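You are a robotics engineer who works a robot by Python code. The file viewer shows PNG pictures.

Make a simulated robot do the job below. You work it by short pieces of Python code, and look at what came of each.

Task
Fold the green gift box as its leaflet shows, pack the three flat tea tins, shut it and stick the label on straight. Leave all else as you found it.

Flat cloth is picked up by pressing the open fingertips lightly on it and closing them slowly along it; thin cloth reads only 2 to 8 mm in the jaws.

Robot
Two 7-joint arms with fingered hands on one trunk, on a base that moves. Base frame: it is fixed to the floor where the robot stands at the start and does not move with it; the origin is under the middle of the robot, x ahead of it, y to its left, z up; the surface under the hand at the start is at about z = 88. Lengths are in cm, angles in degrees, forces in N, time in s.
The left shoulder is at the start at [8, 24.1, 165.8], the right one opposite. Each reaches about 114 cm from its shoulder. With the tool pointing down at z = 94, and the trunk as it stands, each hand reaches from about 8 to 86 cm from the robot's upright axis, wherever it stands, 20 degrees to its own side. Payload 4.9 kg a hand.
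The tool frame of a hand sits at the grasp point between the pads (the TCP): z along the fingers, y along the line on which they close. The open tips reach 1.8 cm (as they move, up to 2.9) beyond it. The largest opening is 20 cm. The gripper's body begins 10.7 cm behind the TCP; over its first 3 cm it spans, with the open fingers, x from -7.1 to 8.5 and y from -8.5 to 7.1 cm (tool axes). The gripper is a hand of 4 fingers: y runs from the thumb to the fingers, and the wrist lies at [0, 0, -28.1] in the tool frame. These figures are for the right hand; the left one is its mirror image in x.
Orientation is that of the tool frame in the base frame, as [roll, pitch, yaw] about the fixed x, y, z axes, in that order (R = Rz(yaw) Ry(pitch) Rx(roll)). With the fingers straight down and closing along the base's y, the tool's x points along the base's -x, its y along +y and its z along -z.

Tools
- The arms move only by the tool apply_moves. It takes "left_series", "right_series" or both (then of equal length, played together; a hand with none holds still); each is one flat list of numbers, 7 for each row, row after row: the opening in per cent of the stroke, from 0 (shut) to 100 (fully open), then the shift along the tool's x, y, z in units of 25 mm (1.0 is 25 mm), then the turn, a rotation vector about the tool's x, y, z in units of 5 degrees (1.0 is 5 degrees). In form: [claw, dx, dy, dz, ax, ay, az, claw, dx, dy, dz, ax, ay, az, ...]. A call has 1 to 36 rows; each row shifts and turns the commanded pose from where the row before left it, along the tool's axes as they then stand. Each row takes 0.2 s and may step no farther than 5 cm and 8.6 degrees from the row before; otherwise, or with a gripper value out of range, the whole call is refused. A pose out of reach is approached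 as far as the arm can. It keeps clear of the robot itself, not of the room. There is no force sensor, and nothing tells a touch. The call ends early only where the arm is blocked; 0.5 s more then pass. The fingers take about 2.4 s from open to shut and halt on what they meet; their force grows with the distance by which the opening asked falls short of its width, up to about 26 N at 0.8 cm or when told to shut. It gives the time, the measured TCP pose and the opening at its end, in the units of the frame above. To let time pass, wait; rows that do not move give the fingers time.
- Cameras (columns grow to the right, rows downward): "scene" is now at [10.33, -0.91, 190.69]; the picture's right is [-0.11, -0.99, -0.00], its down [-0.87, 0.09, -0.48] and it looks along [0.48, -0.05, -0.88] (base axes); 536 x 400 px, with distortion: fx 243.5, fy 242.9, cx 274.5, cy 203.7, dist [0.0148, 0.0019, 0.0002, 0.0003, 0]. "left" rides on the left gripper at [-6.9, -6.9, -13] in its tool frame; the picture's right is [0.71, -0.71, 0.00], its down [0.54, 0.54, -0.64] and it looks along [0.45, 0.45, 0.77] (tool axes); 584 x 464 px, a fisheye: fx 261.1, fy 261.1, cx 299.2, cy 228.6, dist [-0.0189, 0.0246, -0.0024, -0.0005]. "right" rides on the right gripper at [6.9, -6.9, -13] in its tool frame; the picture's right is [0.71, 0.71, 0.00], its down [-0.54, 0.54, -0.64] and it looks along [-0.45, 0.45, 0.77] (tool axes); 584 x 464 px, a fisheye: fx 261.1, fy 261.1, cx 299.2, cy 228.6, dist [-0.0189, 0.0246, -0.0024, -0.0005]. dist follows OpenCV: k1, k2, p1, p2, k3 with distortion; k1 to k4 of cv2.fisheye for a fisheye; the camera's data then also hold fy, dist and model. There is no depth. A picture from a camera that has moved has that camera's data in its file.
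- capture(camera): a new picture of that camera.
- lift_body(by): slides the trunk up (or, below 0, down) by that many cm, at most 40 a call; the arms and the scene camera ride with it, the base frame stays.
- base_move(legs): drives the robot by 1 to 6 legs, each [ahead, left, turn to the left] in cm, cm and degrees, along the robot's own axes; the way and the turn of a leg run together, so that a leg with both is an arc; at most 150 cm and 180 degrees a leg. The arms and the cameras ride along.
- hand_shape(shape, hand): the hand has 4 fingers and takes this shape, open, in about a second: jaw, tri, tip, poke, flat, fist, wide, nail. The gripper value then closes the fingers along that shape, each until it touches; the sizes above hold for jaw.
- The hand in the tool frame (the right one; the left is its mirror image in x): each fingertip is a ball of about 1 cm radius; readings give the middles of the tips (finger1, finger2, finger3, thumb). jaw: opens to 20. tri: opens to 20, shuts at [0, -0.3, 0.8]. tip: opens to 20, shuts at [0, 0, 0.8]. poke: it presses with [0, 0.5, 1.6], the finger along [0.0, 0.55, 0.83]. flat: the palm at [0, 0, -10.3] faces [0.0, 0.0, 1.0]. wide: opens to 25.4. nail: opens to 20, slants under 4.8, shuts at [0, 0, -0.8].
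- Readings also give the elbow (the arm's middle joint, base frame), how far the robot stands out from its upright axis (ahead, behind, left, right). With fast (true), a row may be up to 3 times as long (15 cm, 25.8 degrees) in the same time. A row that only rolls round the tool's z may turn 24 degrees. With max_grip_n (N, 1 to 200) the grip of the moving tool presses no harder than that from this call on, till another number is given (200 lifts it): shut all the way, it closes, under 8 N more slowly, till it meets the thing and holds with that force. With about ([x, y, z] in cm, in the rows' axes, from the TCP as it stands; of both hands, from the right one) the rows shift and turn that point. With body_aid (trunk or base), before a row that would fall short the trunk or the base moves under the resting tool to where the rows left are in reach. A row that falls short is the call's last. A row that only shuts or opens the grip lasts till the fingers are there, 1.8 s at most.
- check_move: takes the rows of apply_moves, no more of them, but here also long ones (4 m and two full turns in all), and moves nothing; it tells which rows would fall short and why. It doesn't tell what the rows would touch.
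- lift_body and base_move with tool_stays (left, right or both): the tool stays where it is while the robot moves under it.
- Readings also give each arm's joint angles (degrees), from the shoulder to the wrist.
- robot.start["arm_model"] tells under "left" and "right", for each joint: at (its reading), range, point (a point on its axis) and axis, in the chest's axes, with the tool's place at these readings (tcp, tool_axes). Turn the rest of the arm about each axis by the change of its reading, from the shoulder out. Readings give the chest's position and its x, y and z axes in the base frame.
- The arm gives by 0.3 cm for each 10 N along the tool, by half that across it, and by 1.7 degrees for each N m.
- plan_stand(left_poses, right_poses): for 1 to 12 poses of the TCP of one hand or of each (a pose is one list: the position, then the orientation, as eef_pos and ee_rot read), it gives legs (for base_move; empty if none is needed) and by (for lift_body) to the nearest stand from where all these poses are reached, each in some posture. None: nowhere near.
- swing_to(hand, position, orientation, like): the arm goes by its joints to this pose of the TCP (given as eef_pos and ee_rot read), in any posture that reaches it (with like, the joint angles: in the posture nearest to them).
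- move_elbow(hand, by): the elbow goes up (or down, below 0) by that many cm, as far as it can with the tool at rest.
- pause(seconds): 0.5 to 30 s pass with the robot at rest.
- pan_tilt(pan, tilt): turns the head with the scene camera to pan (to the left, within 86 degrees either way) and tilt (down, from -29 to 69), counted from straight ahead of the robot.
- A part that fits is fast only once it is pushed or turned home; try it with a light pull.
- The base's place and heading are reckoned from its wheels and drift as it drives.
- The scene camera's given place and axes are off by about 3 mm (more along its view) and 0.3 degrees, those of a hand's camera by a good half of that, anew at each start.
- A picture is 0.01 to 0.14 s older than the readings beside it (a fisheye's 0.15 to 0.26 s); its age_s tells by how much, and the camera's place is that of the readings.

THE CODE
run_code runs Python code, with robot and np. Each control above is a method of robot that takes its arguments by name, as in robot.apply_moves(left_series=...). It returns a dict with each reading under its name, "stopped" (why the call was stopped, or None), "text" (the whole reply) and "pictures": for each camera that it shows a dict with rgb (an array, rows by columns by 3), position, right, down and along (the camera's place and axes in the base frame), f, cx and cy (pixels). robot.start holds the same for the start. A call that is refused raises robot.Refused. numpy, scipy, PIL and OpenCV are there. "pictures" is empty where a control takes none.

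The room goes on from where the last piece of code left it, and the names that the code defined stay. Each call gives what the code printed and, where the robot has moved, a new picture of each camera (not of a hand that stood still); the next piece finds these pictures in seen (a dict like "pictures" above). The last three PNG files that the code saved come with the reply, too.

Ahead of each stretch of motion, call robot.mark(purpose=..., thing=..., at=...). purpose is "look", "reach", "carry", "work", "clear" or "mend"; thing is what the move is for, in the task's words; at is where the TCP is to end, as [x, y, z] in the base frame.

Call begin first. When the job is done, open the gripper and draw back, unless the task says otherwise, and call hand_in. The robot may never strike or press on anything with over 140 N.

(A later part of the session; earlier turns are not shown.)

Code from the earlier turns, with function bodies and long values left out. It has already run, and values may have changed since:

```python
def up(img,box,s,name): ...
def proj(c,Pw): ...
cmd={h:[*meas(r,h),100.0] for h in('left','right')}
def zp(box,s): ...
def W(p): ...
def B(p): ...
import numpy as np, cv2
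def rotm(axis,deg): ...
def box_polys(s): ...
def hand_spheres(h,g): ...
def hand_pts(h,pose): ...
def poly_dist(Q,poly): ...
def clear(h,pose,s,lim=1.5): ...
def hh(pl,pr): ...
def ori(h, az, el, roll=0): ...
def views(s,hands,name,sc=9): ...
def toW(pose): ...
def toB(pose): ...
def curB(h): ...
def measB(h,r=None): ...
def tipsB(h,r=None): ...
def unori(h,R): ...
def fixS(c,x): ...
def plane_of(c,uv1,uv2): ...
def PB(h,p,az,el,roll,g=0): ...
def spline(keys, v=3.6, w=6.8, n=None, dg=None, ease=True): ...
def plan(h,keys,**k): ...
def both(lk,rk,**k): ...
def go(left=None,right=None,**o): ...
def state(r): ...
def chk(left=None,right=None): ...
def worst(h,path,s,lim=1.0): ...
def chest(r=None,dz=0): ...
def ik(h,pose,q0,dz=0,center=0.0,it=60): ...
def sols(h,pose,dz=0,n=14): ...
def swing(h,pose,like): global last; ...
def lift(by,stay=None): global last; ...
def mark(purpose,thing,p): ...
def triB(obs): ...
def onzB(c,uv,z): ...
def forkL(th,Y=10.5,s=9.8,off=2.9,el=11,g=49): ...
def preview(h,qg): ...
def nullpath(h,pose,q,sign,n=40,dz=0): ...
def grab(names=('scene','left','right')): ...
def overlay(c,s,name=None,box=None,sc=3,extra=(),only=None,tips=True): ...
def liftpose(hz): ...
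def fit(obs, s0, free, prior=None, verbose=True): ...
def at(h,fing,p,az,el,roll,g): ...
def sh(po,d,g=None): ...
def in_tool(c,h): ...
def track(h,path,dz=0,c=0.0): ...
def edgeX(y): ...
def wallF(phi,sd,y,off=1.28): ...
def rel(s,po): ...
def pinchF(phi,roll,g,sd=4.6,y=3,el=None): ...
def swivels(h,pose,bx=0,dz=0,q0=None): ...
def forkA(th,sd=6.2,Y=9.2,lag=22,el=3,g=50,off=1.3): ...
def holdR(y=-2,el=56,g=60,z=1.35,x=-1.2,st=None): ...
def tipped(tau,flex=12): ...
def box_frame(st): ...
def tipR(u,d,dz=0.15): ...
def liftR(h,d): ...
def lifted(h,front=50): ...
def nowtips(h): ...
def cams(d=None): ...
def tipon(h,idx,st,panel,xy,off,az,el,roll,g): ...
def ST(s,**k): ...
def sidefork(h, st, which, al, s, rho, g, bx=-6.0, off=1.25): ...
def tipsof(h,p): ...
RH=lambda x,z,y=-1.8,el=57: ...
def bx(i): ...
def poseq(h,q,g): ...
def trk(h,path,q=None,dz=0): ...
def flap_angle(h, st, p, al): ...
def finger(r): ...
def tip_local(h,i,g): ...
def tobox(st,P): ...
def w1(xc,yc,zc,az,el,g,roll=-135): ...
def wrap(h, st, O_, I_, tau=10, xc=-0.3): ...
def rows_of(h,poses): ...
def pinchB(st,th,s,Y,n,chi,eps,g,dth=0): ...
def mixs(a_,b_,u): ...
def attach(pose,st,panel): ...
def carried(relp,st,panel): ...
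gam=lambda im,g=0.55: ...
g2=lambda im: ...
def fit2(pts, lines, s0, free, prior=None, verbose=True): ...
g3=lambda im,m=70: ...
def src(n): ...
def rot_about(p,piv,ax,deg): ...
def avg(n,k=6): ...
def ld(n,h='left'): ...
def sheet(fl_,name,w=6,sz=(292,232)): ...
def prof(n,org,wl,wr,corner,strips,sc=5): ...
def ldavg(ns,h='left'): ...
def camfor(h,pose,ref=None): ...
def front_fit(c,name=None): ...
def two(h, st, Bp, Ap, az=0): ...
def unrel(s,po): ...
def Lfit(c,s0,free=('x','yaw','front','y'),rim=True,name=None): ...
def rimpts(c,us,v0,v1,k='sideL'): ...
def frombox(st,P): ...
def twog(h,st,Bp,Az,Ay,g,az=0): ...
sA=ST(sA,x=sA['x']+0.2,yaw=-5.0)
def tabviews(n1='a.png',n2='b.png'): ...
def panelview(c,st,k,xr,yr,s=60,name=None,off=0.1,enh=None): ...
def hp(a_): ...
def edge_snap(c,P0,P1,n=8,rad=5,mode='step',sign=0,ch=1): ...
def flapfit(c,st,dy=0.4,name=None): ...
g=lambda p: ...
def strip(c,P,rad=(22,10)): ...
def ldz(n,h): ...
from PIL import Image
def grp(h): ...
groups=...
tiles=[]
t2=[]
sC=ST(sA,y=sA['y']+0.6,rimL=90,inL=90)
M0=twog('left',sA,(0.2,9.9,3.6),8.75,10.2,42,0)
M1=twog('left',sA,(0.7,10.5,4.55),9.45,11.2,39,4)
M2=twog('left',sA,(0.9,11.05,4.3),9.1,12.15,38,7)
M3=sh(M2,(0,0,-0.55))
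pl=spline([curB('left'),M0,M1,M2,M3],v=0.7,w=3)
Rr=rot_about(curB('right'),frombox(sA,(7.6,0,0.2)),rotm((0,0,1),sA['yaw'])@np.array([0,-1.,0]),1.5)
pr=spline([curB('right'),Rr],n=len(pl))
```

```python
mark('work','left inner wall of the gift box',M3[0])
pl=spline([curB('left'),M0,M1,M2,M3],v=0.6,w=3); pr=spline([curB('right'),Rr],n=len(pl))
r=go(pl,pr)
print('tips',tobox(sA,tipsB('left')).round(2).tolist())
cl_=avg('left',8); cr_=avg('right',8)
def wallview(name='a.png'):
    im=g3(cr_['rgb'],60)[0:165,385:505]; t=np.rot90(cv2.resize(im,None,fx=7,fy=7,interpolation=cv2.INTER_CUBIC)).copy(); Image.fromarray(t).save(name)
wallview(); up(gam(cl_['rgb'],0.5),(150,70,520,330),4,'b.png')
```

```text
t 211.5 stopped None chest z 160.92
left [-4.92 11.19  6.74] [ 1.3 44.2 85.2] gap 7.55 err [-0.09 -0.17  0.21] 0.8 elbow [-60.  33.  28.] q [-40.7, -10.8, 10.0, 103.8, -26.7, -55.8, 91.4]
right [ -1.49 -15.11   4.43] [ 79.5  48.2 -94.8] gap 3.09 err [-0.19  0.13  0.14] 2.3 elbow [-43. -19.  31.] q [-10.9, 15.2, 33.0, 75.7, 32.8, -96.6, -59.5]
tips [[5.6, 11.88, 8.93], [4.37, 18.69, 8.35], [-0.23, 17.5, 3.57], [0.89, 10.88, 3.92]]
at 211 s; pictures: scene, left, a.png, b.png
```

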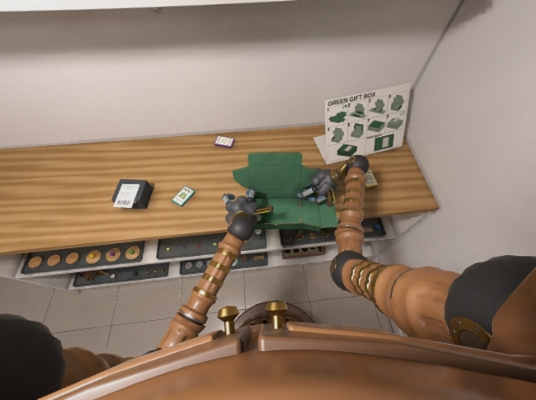

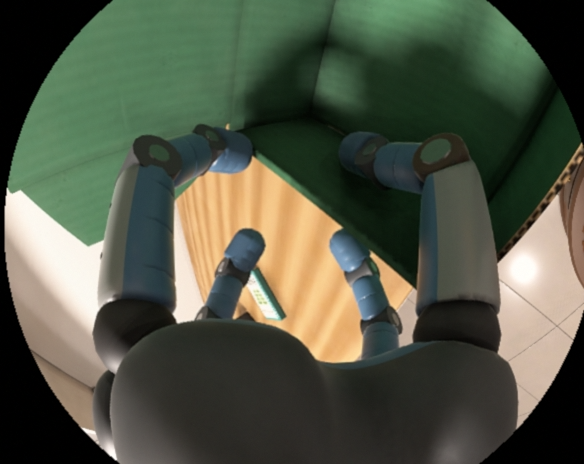

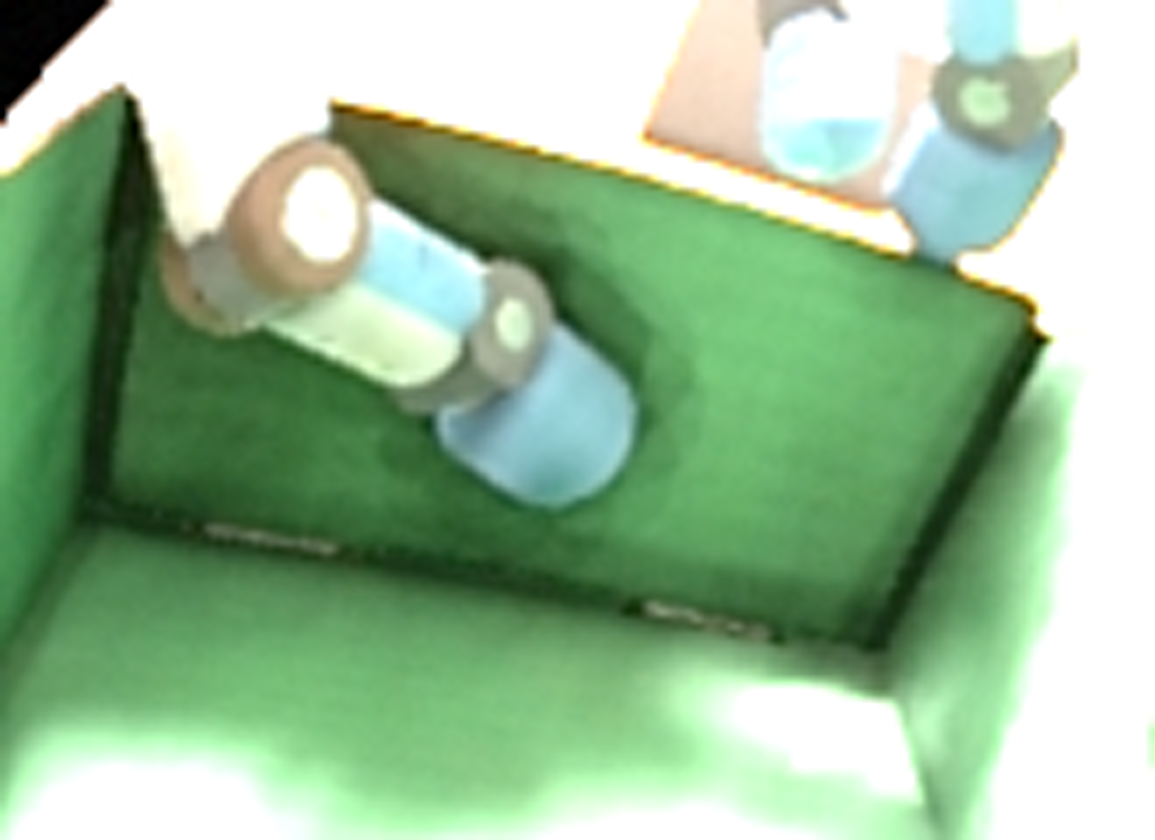

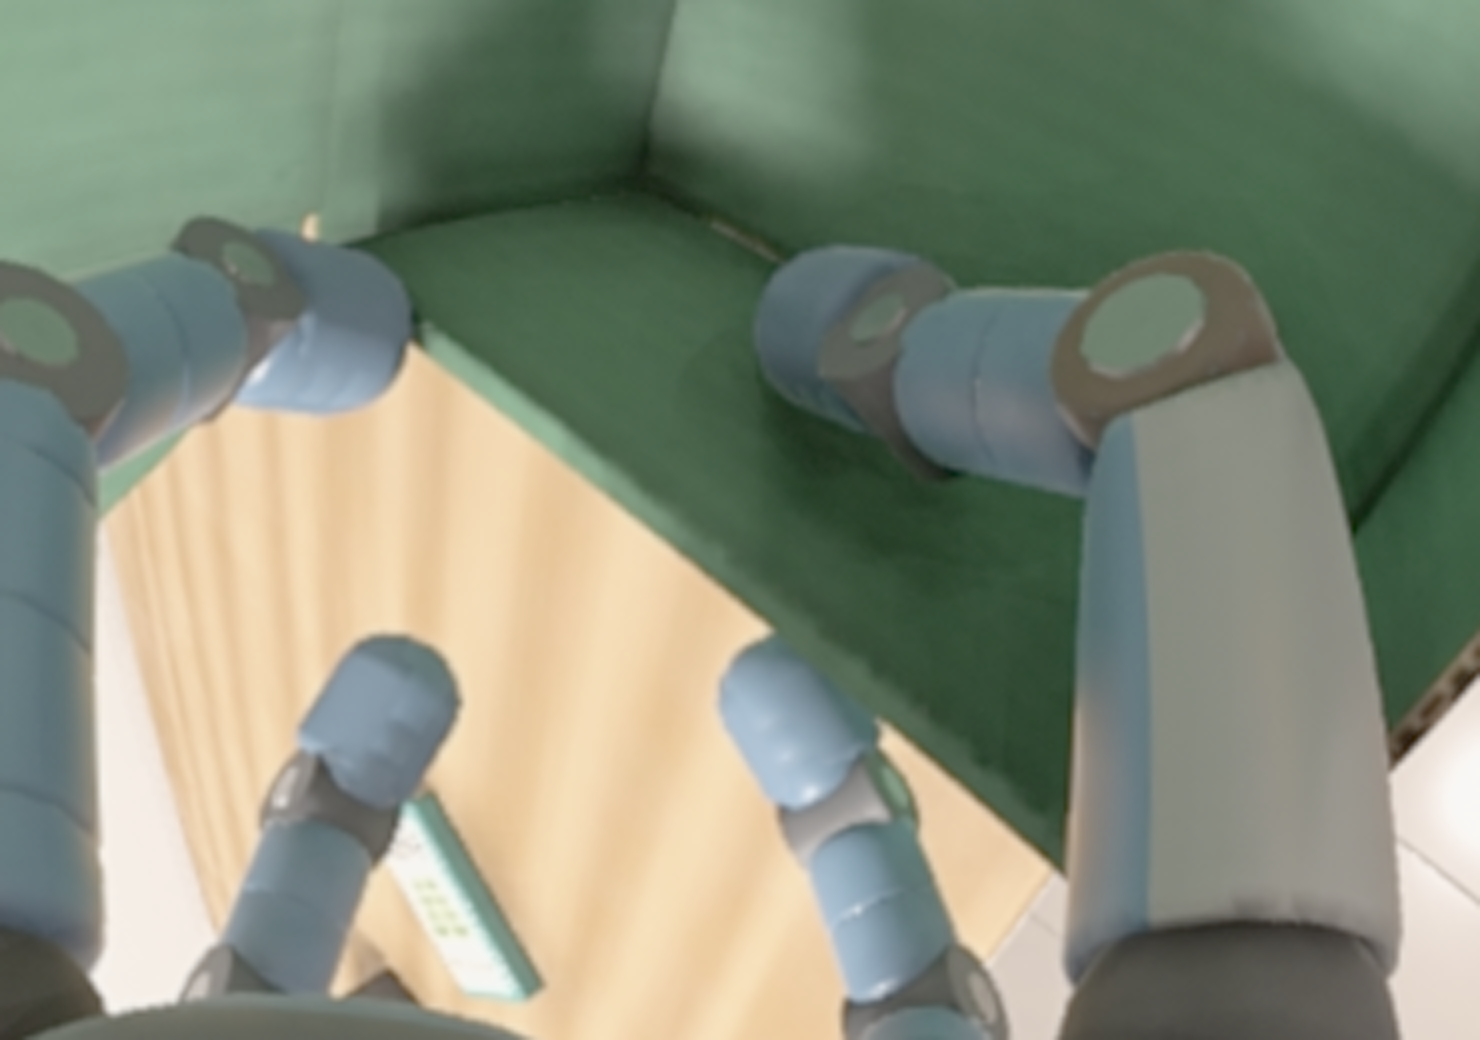

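```python
clA,crA=cl_,cr_
M4=sh(twog('left',sA,(0.9,11.25,3.75),8.55,12.4,38,7),(0,0,-0.6))
mark('work','left inner wall of the gift box',M4[0])
r=go(spline([curB('left'),M4],n=3)+[M4]*2)
print('tips',tobox(sA,tipsB('left')).round(2).tolist())
cl_=avg('left',8); cr_=avg('right',8)
wallview(); up(gam(cl_['rgb'],0.5),(150,70,520,330),4,'b.png')
```

```text
t 213.0 stopped None chest z 160.89
left [-5.02 11.11  6.41] [ 0.4 43.3 83.7] gap 7.54 err [-0.18 -0.47  0.5 ] 1.9 elbow [-61.  33.  28.] q [-40.5, -11.2, 10.0, 103.4, -26.8, -54.1, 92.5]
right [ -1.48 -15.1    4.45] [ 79.8  48.3 -94.9] gap 3.09 err [-0.18  0.13  0.16] 2.2 elbow [-43. -18.  30.] q [-10.9, 15.4, 33.0, 75.5, 32.8, -96.6, -59.8]
tips [[5.55, 11.81, 8.79], [3.78, 17.93, 7.95], [-0.0, 16.9, 3.79], [0.84, 10.79, 3.77]]
at 213 s; pictures: scene, a.png, b.png
```

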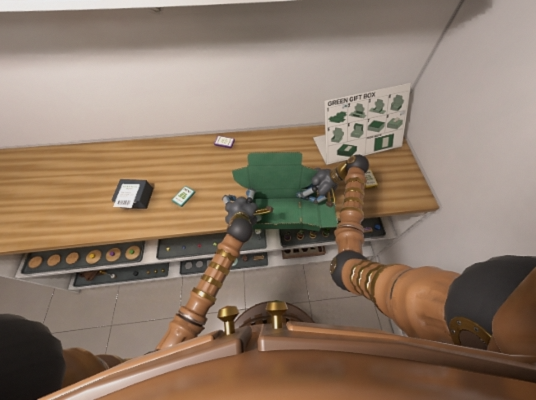

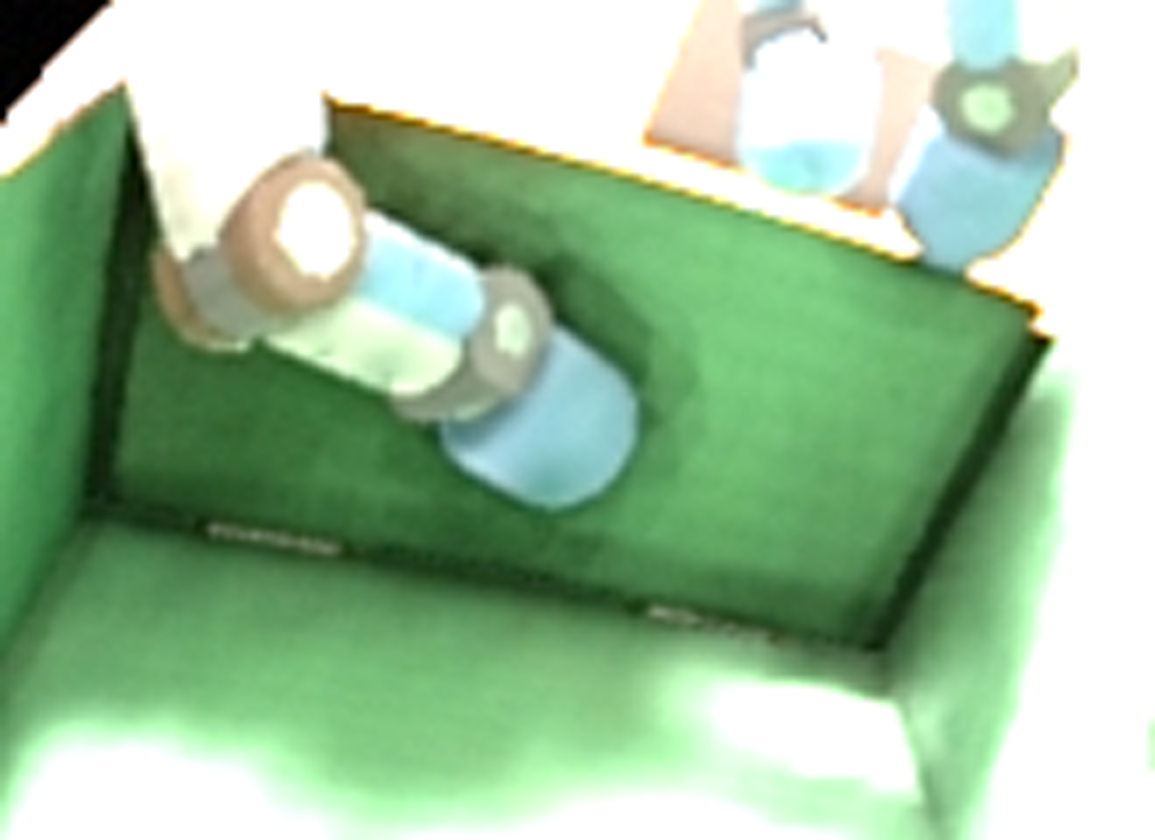

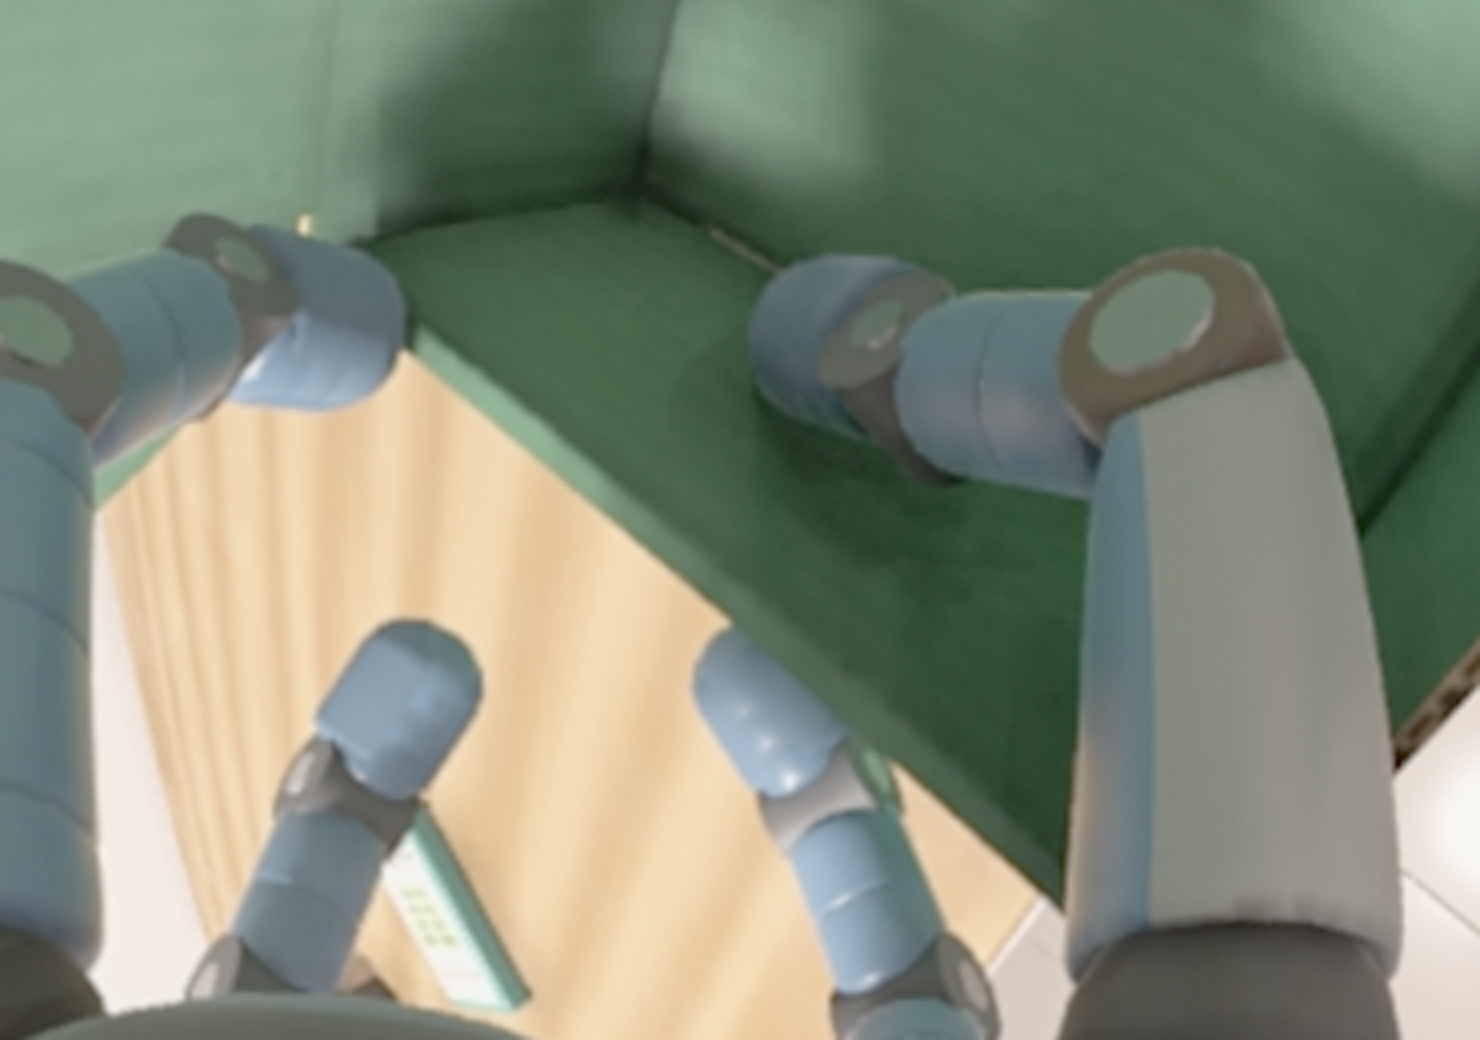

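```python
from scipy.ndimage import map_coordinates
def rimprof(c,p0,p1,half=12):
    p0=np.array(p0,float);p1=np.array(p1,float); u=(p1-p0)/np.linalg.norm(p1-p0); n=np.array([u[1],-u[0]])
    ts=np.linspace(0,1,25); ds=np.arange(-half,half+.01,.25); P=[]
    for t in ts:
        q=p0+(p1-p0)*t+ds[:,None]*n
        pr_=np.stack([map_coordinates(c['rgb'][...,k].astype(float),[q[:,1],q[:,0]],order=1) for k in range(3)],1)
        red=pr_[:,0]; th=(red[:8].mean()+red[-20:].mean())/2; i=np.argmax(red<th); d0=ds[i-1]+(red[i-1]-th)/(red[i-1]-red[i])*.25
        P.append(np.stack([np.interp(np.arange(-2,14,.5)+d0,ds,pr_[:,k]) for k in range(3)],1))
    return np.mean(P,0)
f4=zp((150,70,520,330),4)
for c,p0,p1 in((clA,(440,355),(560,450)),(cl_,(435,362),(560,462))):
    P_=rimprof(c,f4(*p0),f4(*p1),16); print(P_[:,1].round(0).astype(int).tolist())
t2=[]
for c in (crA,cr_):
    im=g3(c['rgb'],45)[10:135,400:432]; t2.append(np.rot90(cv2.resize(im,None,fx=13,fy=13,interpolation=cv2.INTER_CUBIC)).copy())
Image.fromarray(np.vstack(t2)).save('a.png')
t2=[cv2.resize(g3(c['rgb'],45)[108:148,300:360],None,fx=14,fy=14,interpolation=cv2.INTER_CUBIC) for c in (clA,cl_)]
Image.fromarray(np.hstack(t2)).save('b.png')
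print(tobox(sA,B(cl_['position'])),tobox(sA,B(cr_['position'])))
```

```text
[173, 166, 157, 145, 135, 129, 127, 127, 127, 127, 126, 123, 119, 112, 103, 91, 77, 63, 52, 44, 39, 38, 38, 38, 39, 39, 40, 40, 41, 41, 42, 42]
[170, 164, 154, 142, 131, 125, 123, 123, 123, 124, 124, 123, 122, 119, 115, 109, 99, 88, 74, 62, 52, 44, 40, 38, 38, 38, 39, 39, 40, 40, 41, 41]
[-5.80821837  4.30854976 16.25      ] [ -2.84647972 -19.72964078  13.4       ]
at 213 s; pictures: a.png, b.png
```

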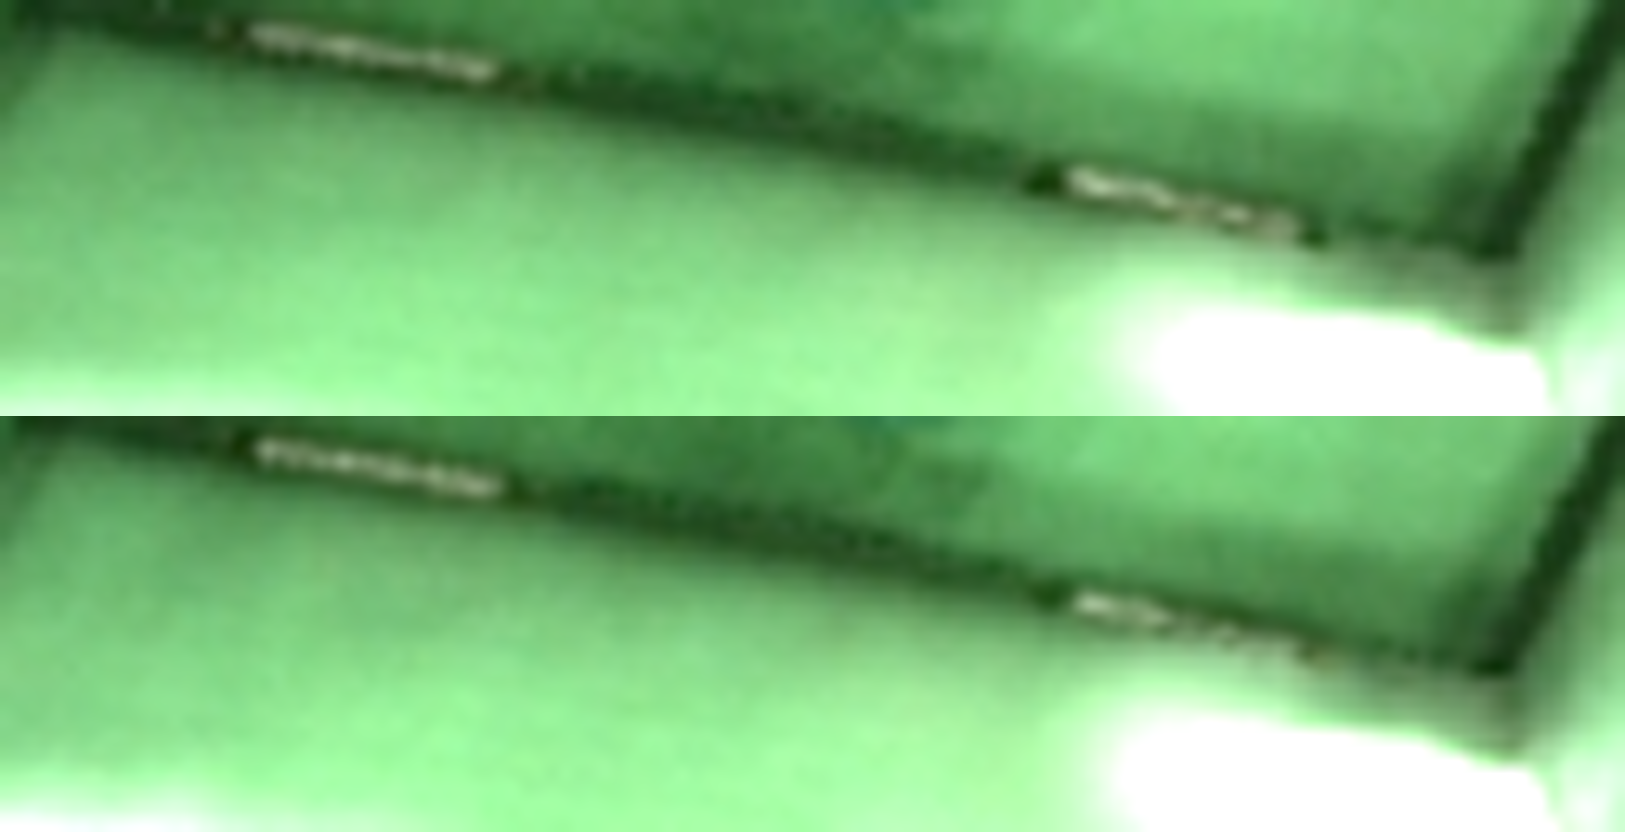

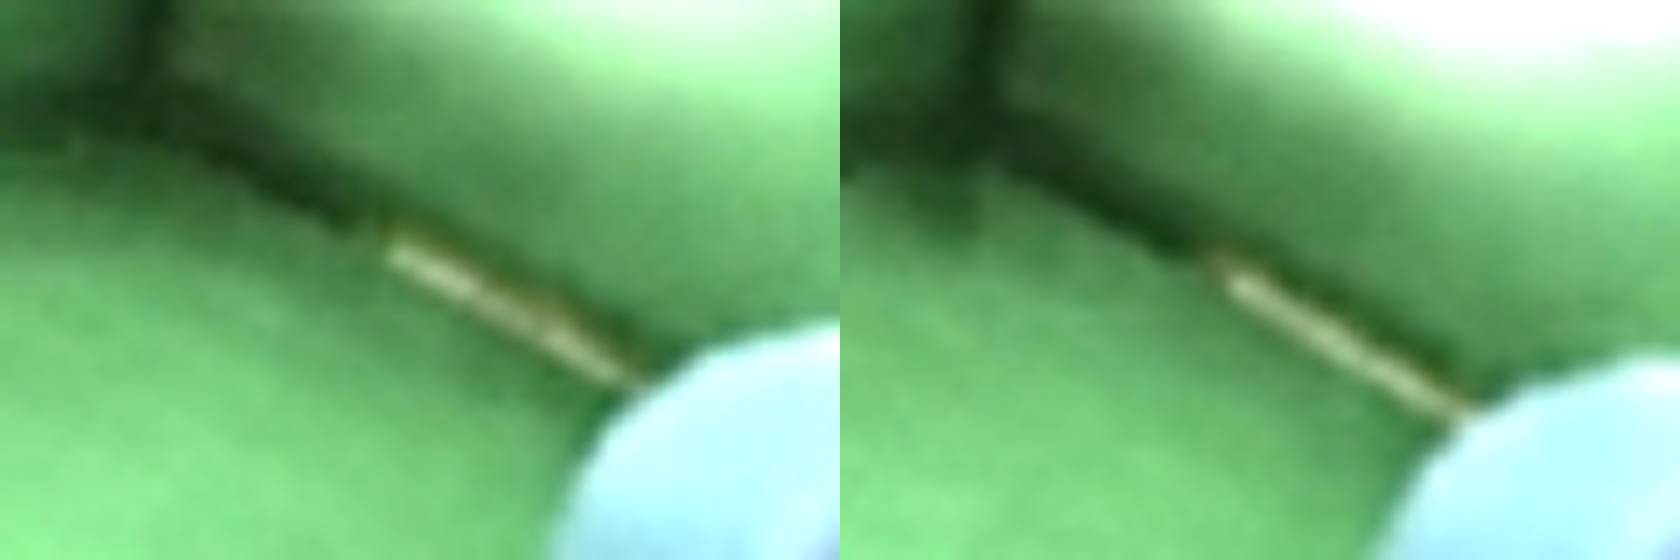

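```python
clB,crB=cl_,cr_
M5=sh(twog('left',sA,(0.9,10.85,3.75),8.55,12.1,38,7),(0,0,-0.85))
r=go(spline([curB('left'),M5],n=3)+[M5]*4)
print('tips',tobox(sA,tipsB('left')).round(2).tolist())
cl_=avg('left',8); cr_=avg('right',8)
def rimw(c,X=(2.0,4.0)):
    p0,p1=[proj(c,W(frombox(sA,(x,12.45,7.6)))) for x in X[::-1]]
    P_=rimprof(c,p0,p1,16)[:,1]; hi=P_[6:9].mean(); lo=P_[-7:].mean(); t=(hi+lo)/2; i=6+np.argmax(P_[6:]<t); w=((i-1+(P_[i-1]-t)/(P_[i-1]-P_[i]))-4)*.5
    q=tobox(sA,B(c['position']))-[np.mean(X),12.2,7.6]; el=np.degrees(np.arctan2(q[2],-q[1])); wc=w/261*np.linalg.norm(q)
    return round(w,2),round(el,1),round(wc,3),'tilt',[round(el-np.degrees(np.arcsin(min(wc/k,1))),1) for k in(0.64,0.84)]
for c in(clA,clB,cl_): print(rimw(c))
def tv(crs,cls):
    t2=[]
    for c in crs:
        im=g3(c['rgb'],45)[10:135,400:432]; t2.append(np.rot90(cv2.resize(im,None,fx=13,fy=13,interpolation=cv2.INTER_CUBIC)).copy())
    Image.fromarray(np.vstack(t2)).save('a.png')
    t2=[cv2.resize(g3(c['rgb'],45)[108:148,300:360],None,fx=14,fy=14,interpolation=cv2.INTER_CUBIC) for c in cls]
    Image.fromarray(np.hstack(t2)).save('b.png')
tv((crB,cr_),(clB,cl_)); up(gam(cl_['rgb'],0.5),(150,70,520,330),4,'c.png')
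```

```text
t 214.9 stopped None chest z 160.89
left [-4.95 10.99  6.06] [ 1.  43.2 83.5] gap 7.7 err [-0.03 -0.24  0.44] 1.7 elbow [-61.  33.  28.] q [-40.5, -11.0, 9.5, 102.6, -27.9, -53.9, 94.3]
right [ -1.44 -15.09   4.46] [ 79.7  48.3 -95. ] gap 2.98 err [-0.15  0.15  0.17] 2.1 elbow [-43. -18.  30.] q [-10.9, 15.4, 33.0, 75.6, 32.8, -96.5, -59.8]
tips [[5.85, 11.84, 8.65], [3.77, 17.87, 7.46], [0.09, 16.77, 3.42], [0.9, 10.78, 3.47]]
(np.float64(5.79), np.float64(47.1), np.float64(0.326), 'tilt', [np.float64(16.5), np.float64(24.3)])
(np.float64(6.94), np.float64(47.6), np.float64(0.39), 'tilt', [np.float64(10.1), np.float64(20.0)])
(np.float64(6.63), np.float64(44.5), np.float64(0.365), 'tilt', [np.float64(9.7), np.float64(18.7)])
at 215 s; pictures: scene, left, a.png, b.png, c.png
```

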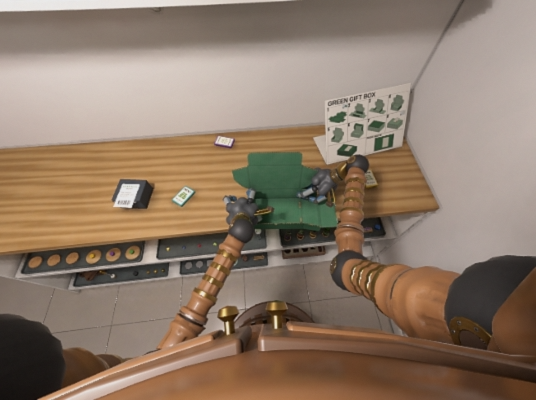

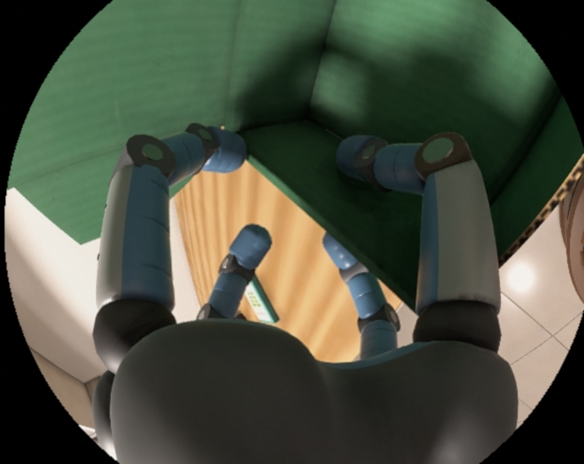

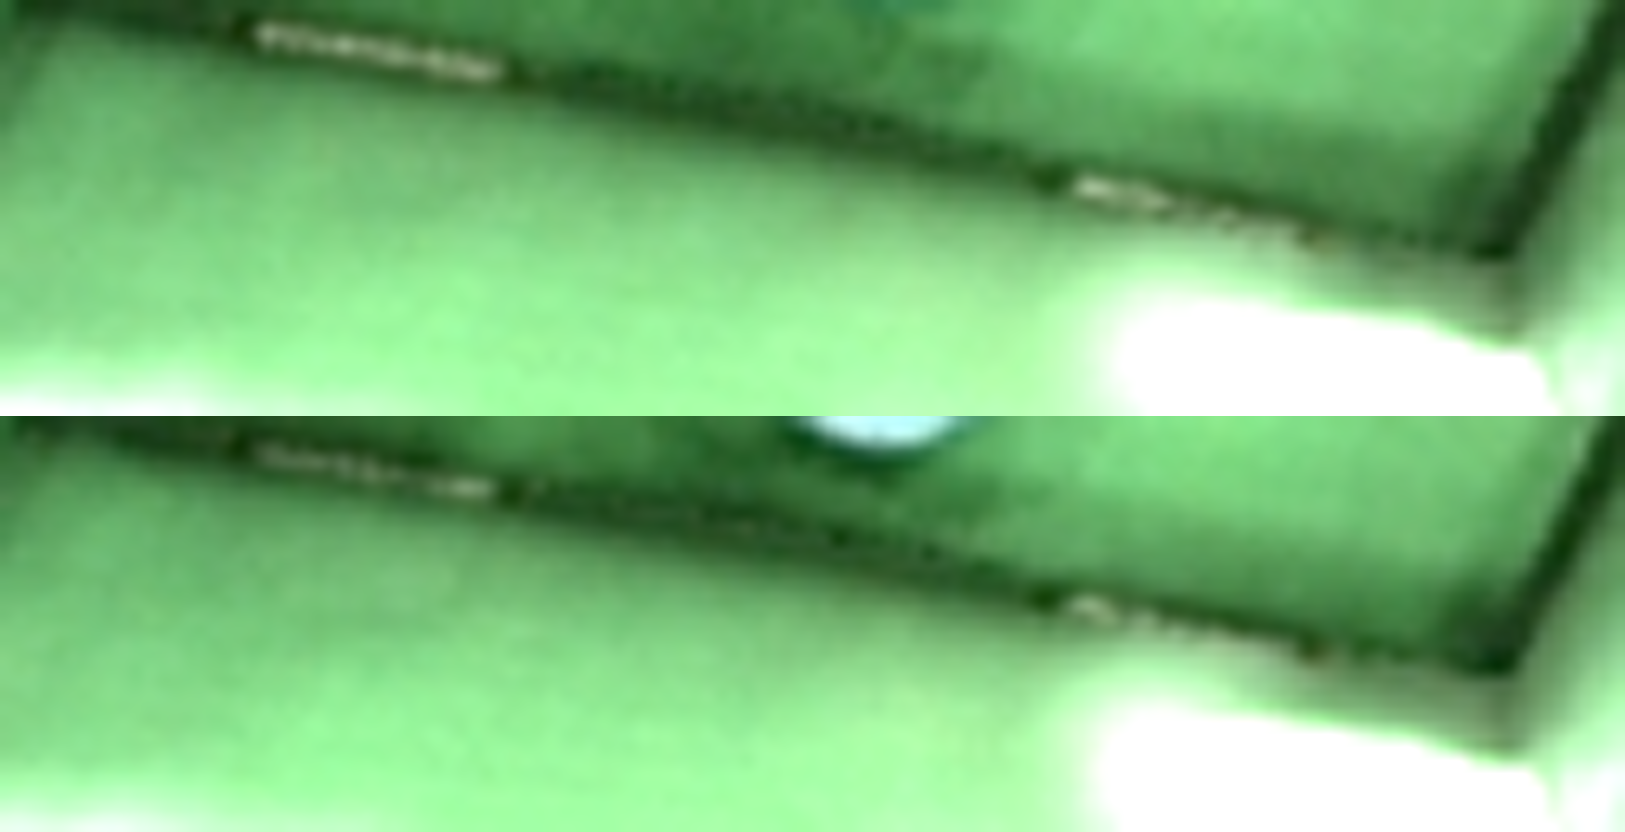

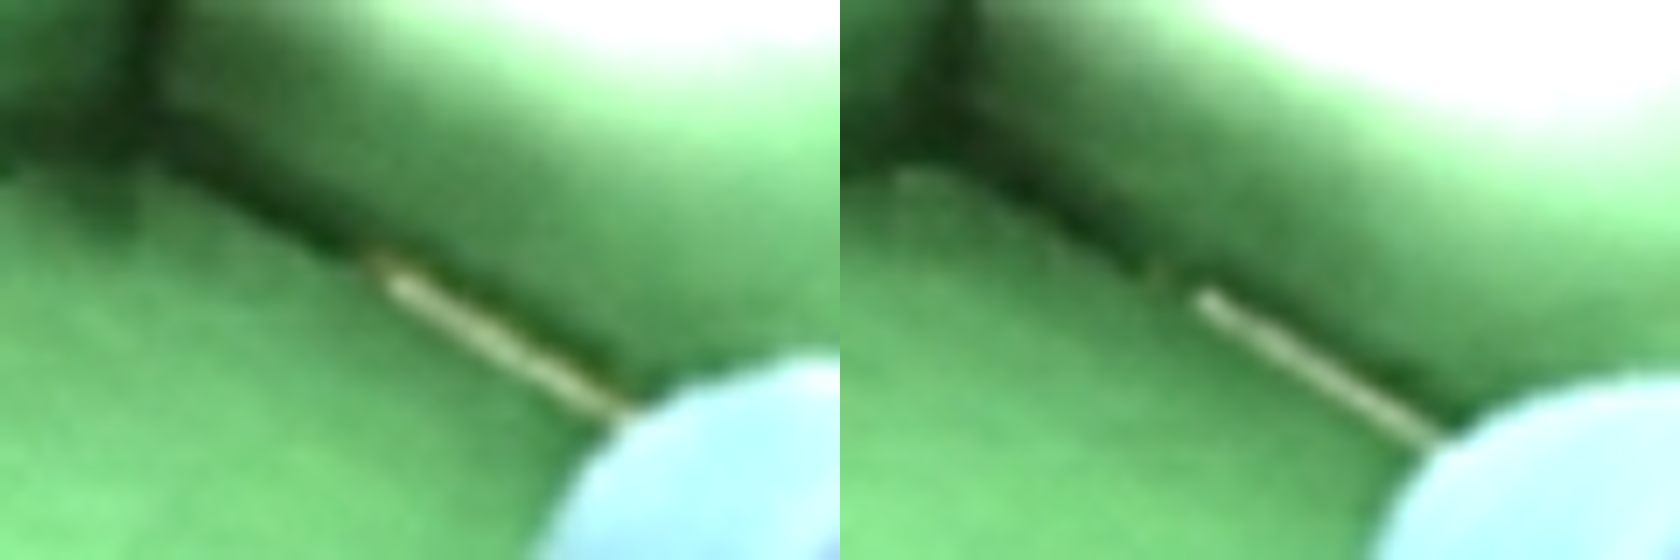

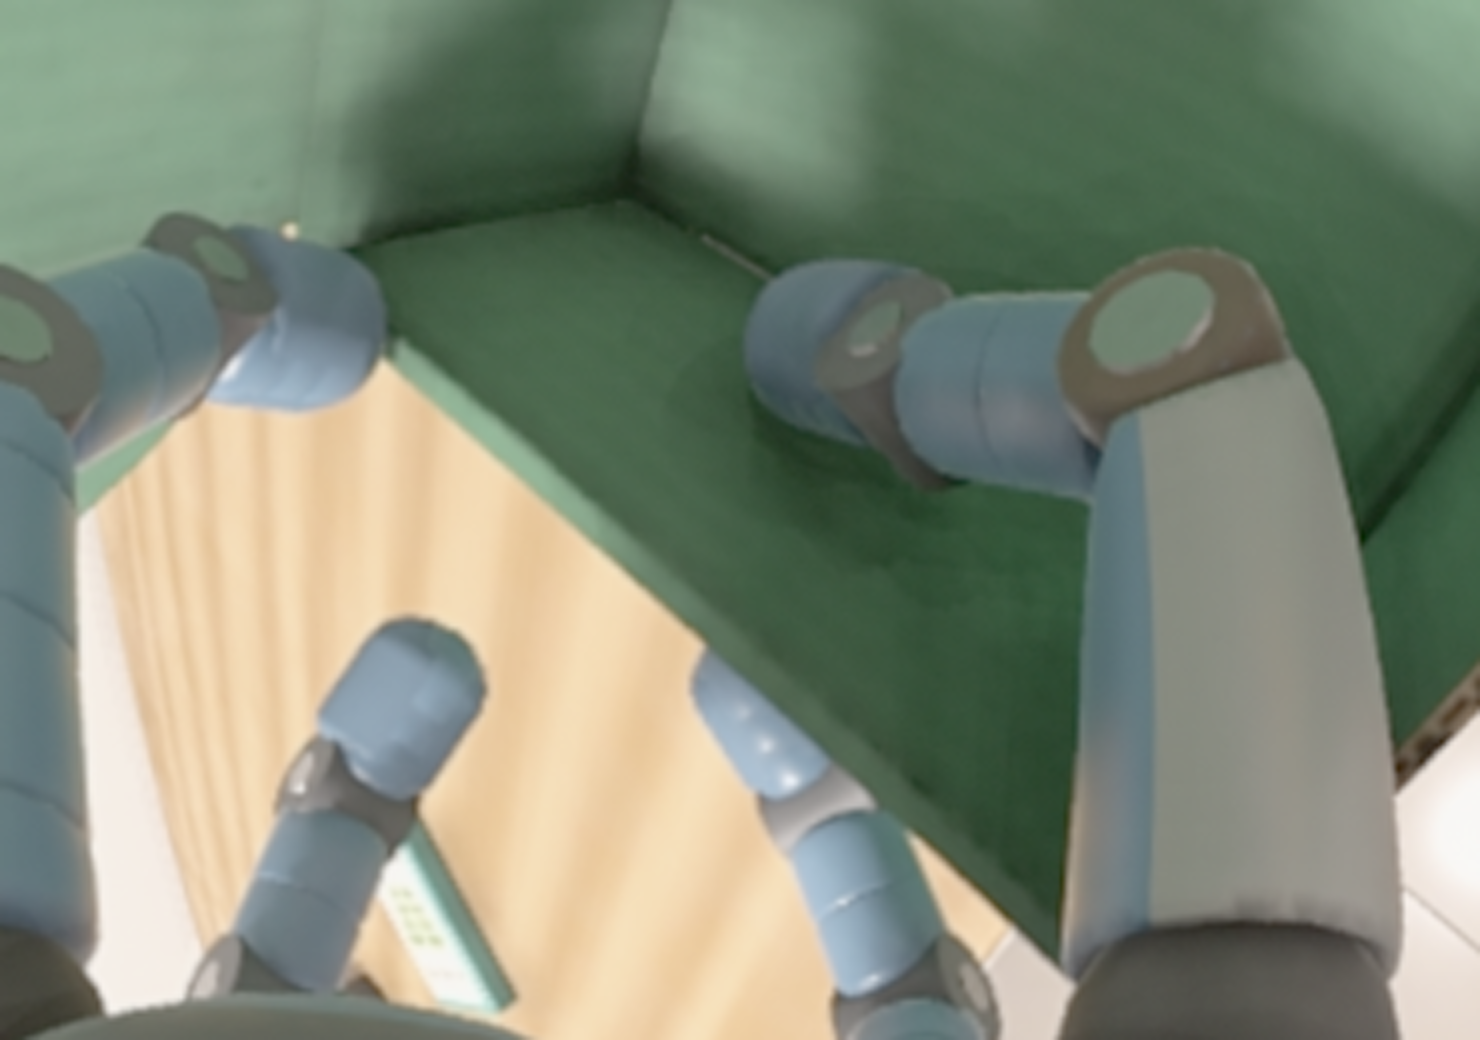

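```python
clC,crC=cl_,cr_
pivA=tipsof('left',M5)[0]
M6=rot_about(M5,pivA,rotm((0,0,1),sA['yaw'])@np.array([1.,0,0]),-8)
M6=sh(M6,(0,0,-0.1))
print(tobox(sA,tipsof('left',M6)).round(2).tolist(),clear('left',sh(M6,(0,0,0.5)),sC,0.6))
r=go(spline([curB('left'),M6],n=4)+[M6]*2)
print('tips',tobox(sA,tipsB('left')).round(2).tolist())
cl_=avg('left',8); cr_=avg('right',8); print(rimw(cl_))
tv((crC,cr_),(clC,cl_)); up(gam(cl_['rgb'],0.5),(150,70,520,330),4,'c.png')
```

```text
[[5.53, 12.1, 7.6], [4.24, 18.61, 6.2], [-0.39, 16.71, 1.62], [0.9, 10.19, 3.02]] {'earBL': (-0.21, 41), 'sideL': (-0.48, 41), 'rimL': (-0.63, 41), 'inL': (-0.56, 41)}
t 216.6 stopped None chest z 160.84
left [-4.96 10.76  5.7 ] [-6.9 43.1 72.3] gap 7.68 err [-0.02 -0.16  0.52] 2.1 elbow [-61.  34.  28.] q [-42.2, -12.6, 13.4, 103.3, -19.8, -48.8, 94.6]
right [ -1.43 -15.08   4.45] [ 79.5  48.1 -95.2] gap 3.02 err [-0.13  0.15  0.16] 2.3 elbow [-43. -18.  30.] q [-10.9, 15.3, 33.0, 75.6, 32.8, -96.5, -59.9]
tips [[5.82, 11.8, 8.5], [4.17, 18.47, 6.79], [-0.19, 16.56, 1.98], [0.95, 10.01, 3.44]]
(np.float64(9.48), np.float64(53.2), np.float64(0.52), 'tilt', [np.float64(-1.2), np.float64(14.9)])
at 217 s; pictures: scene, left, a.png, b.png, c.png
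```

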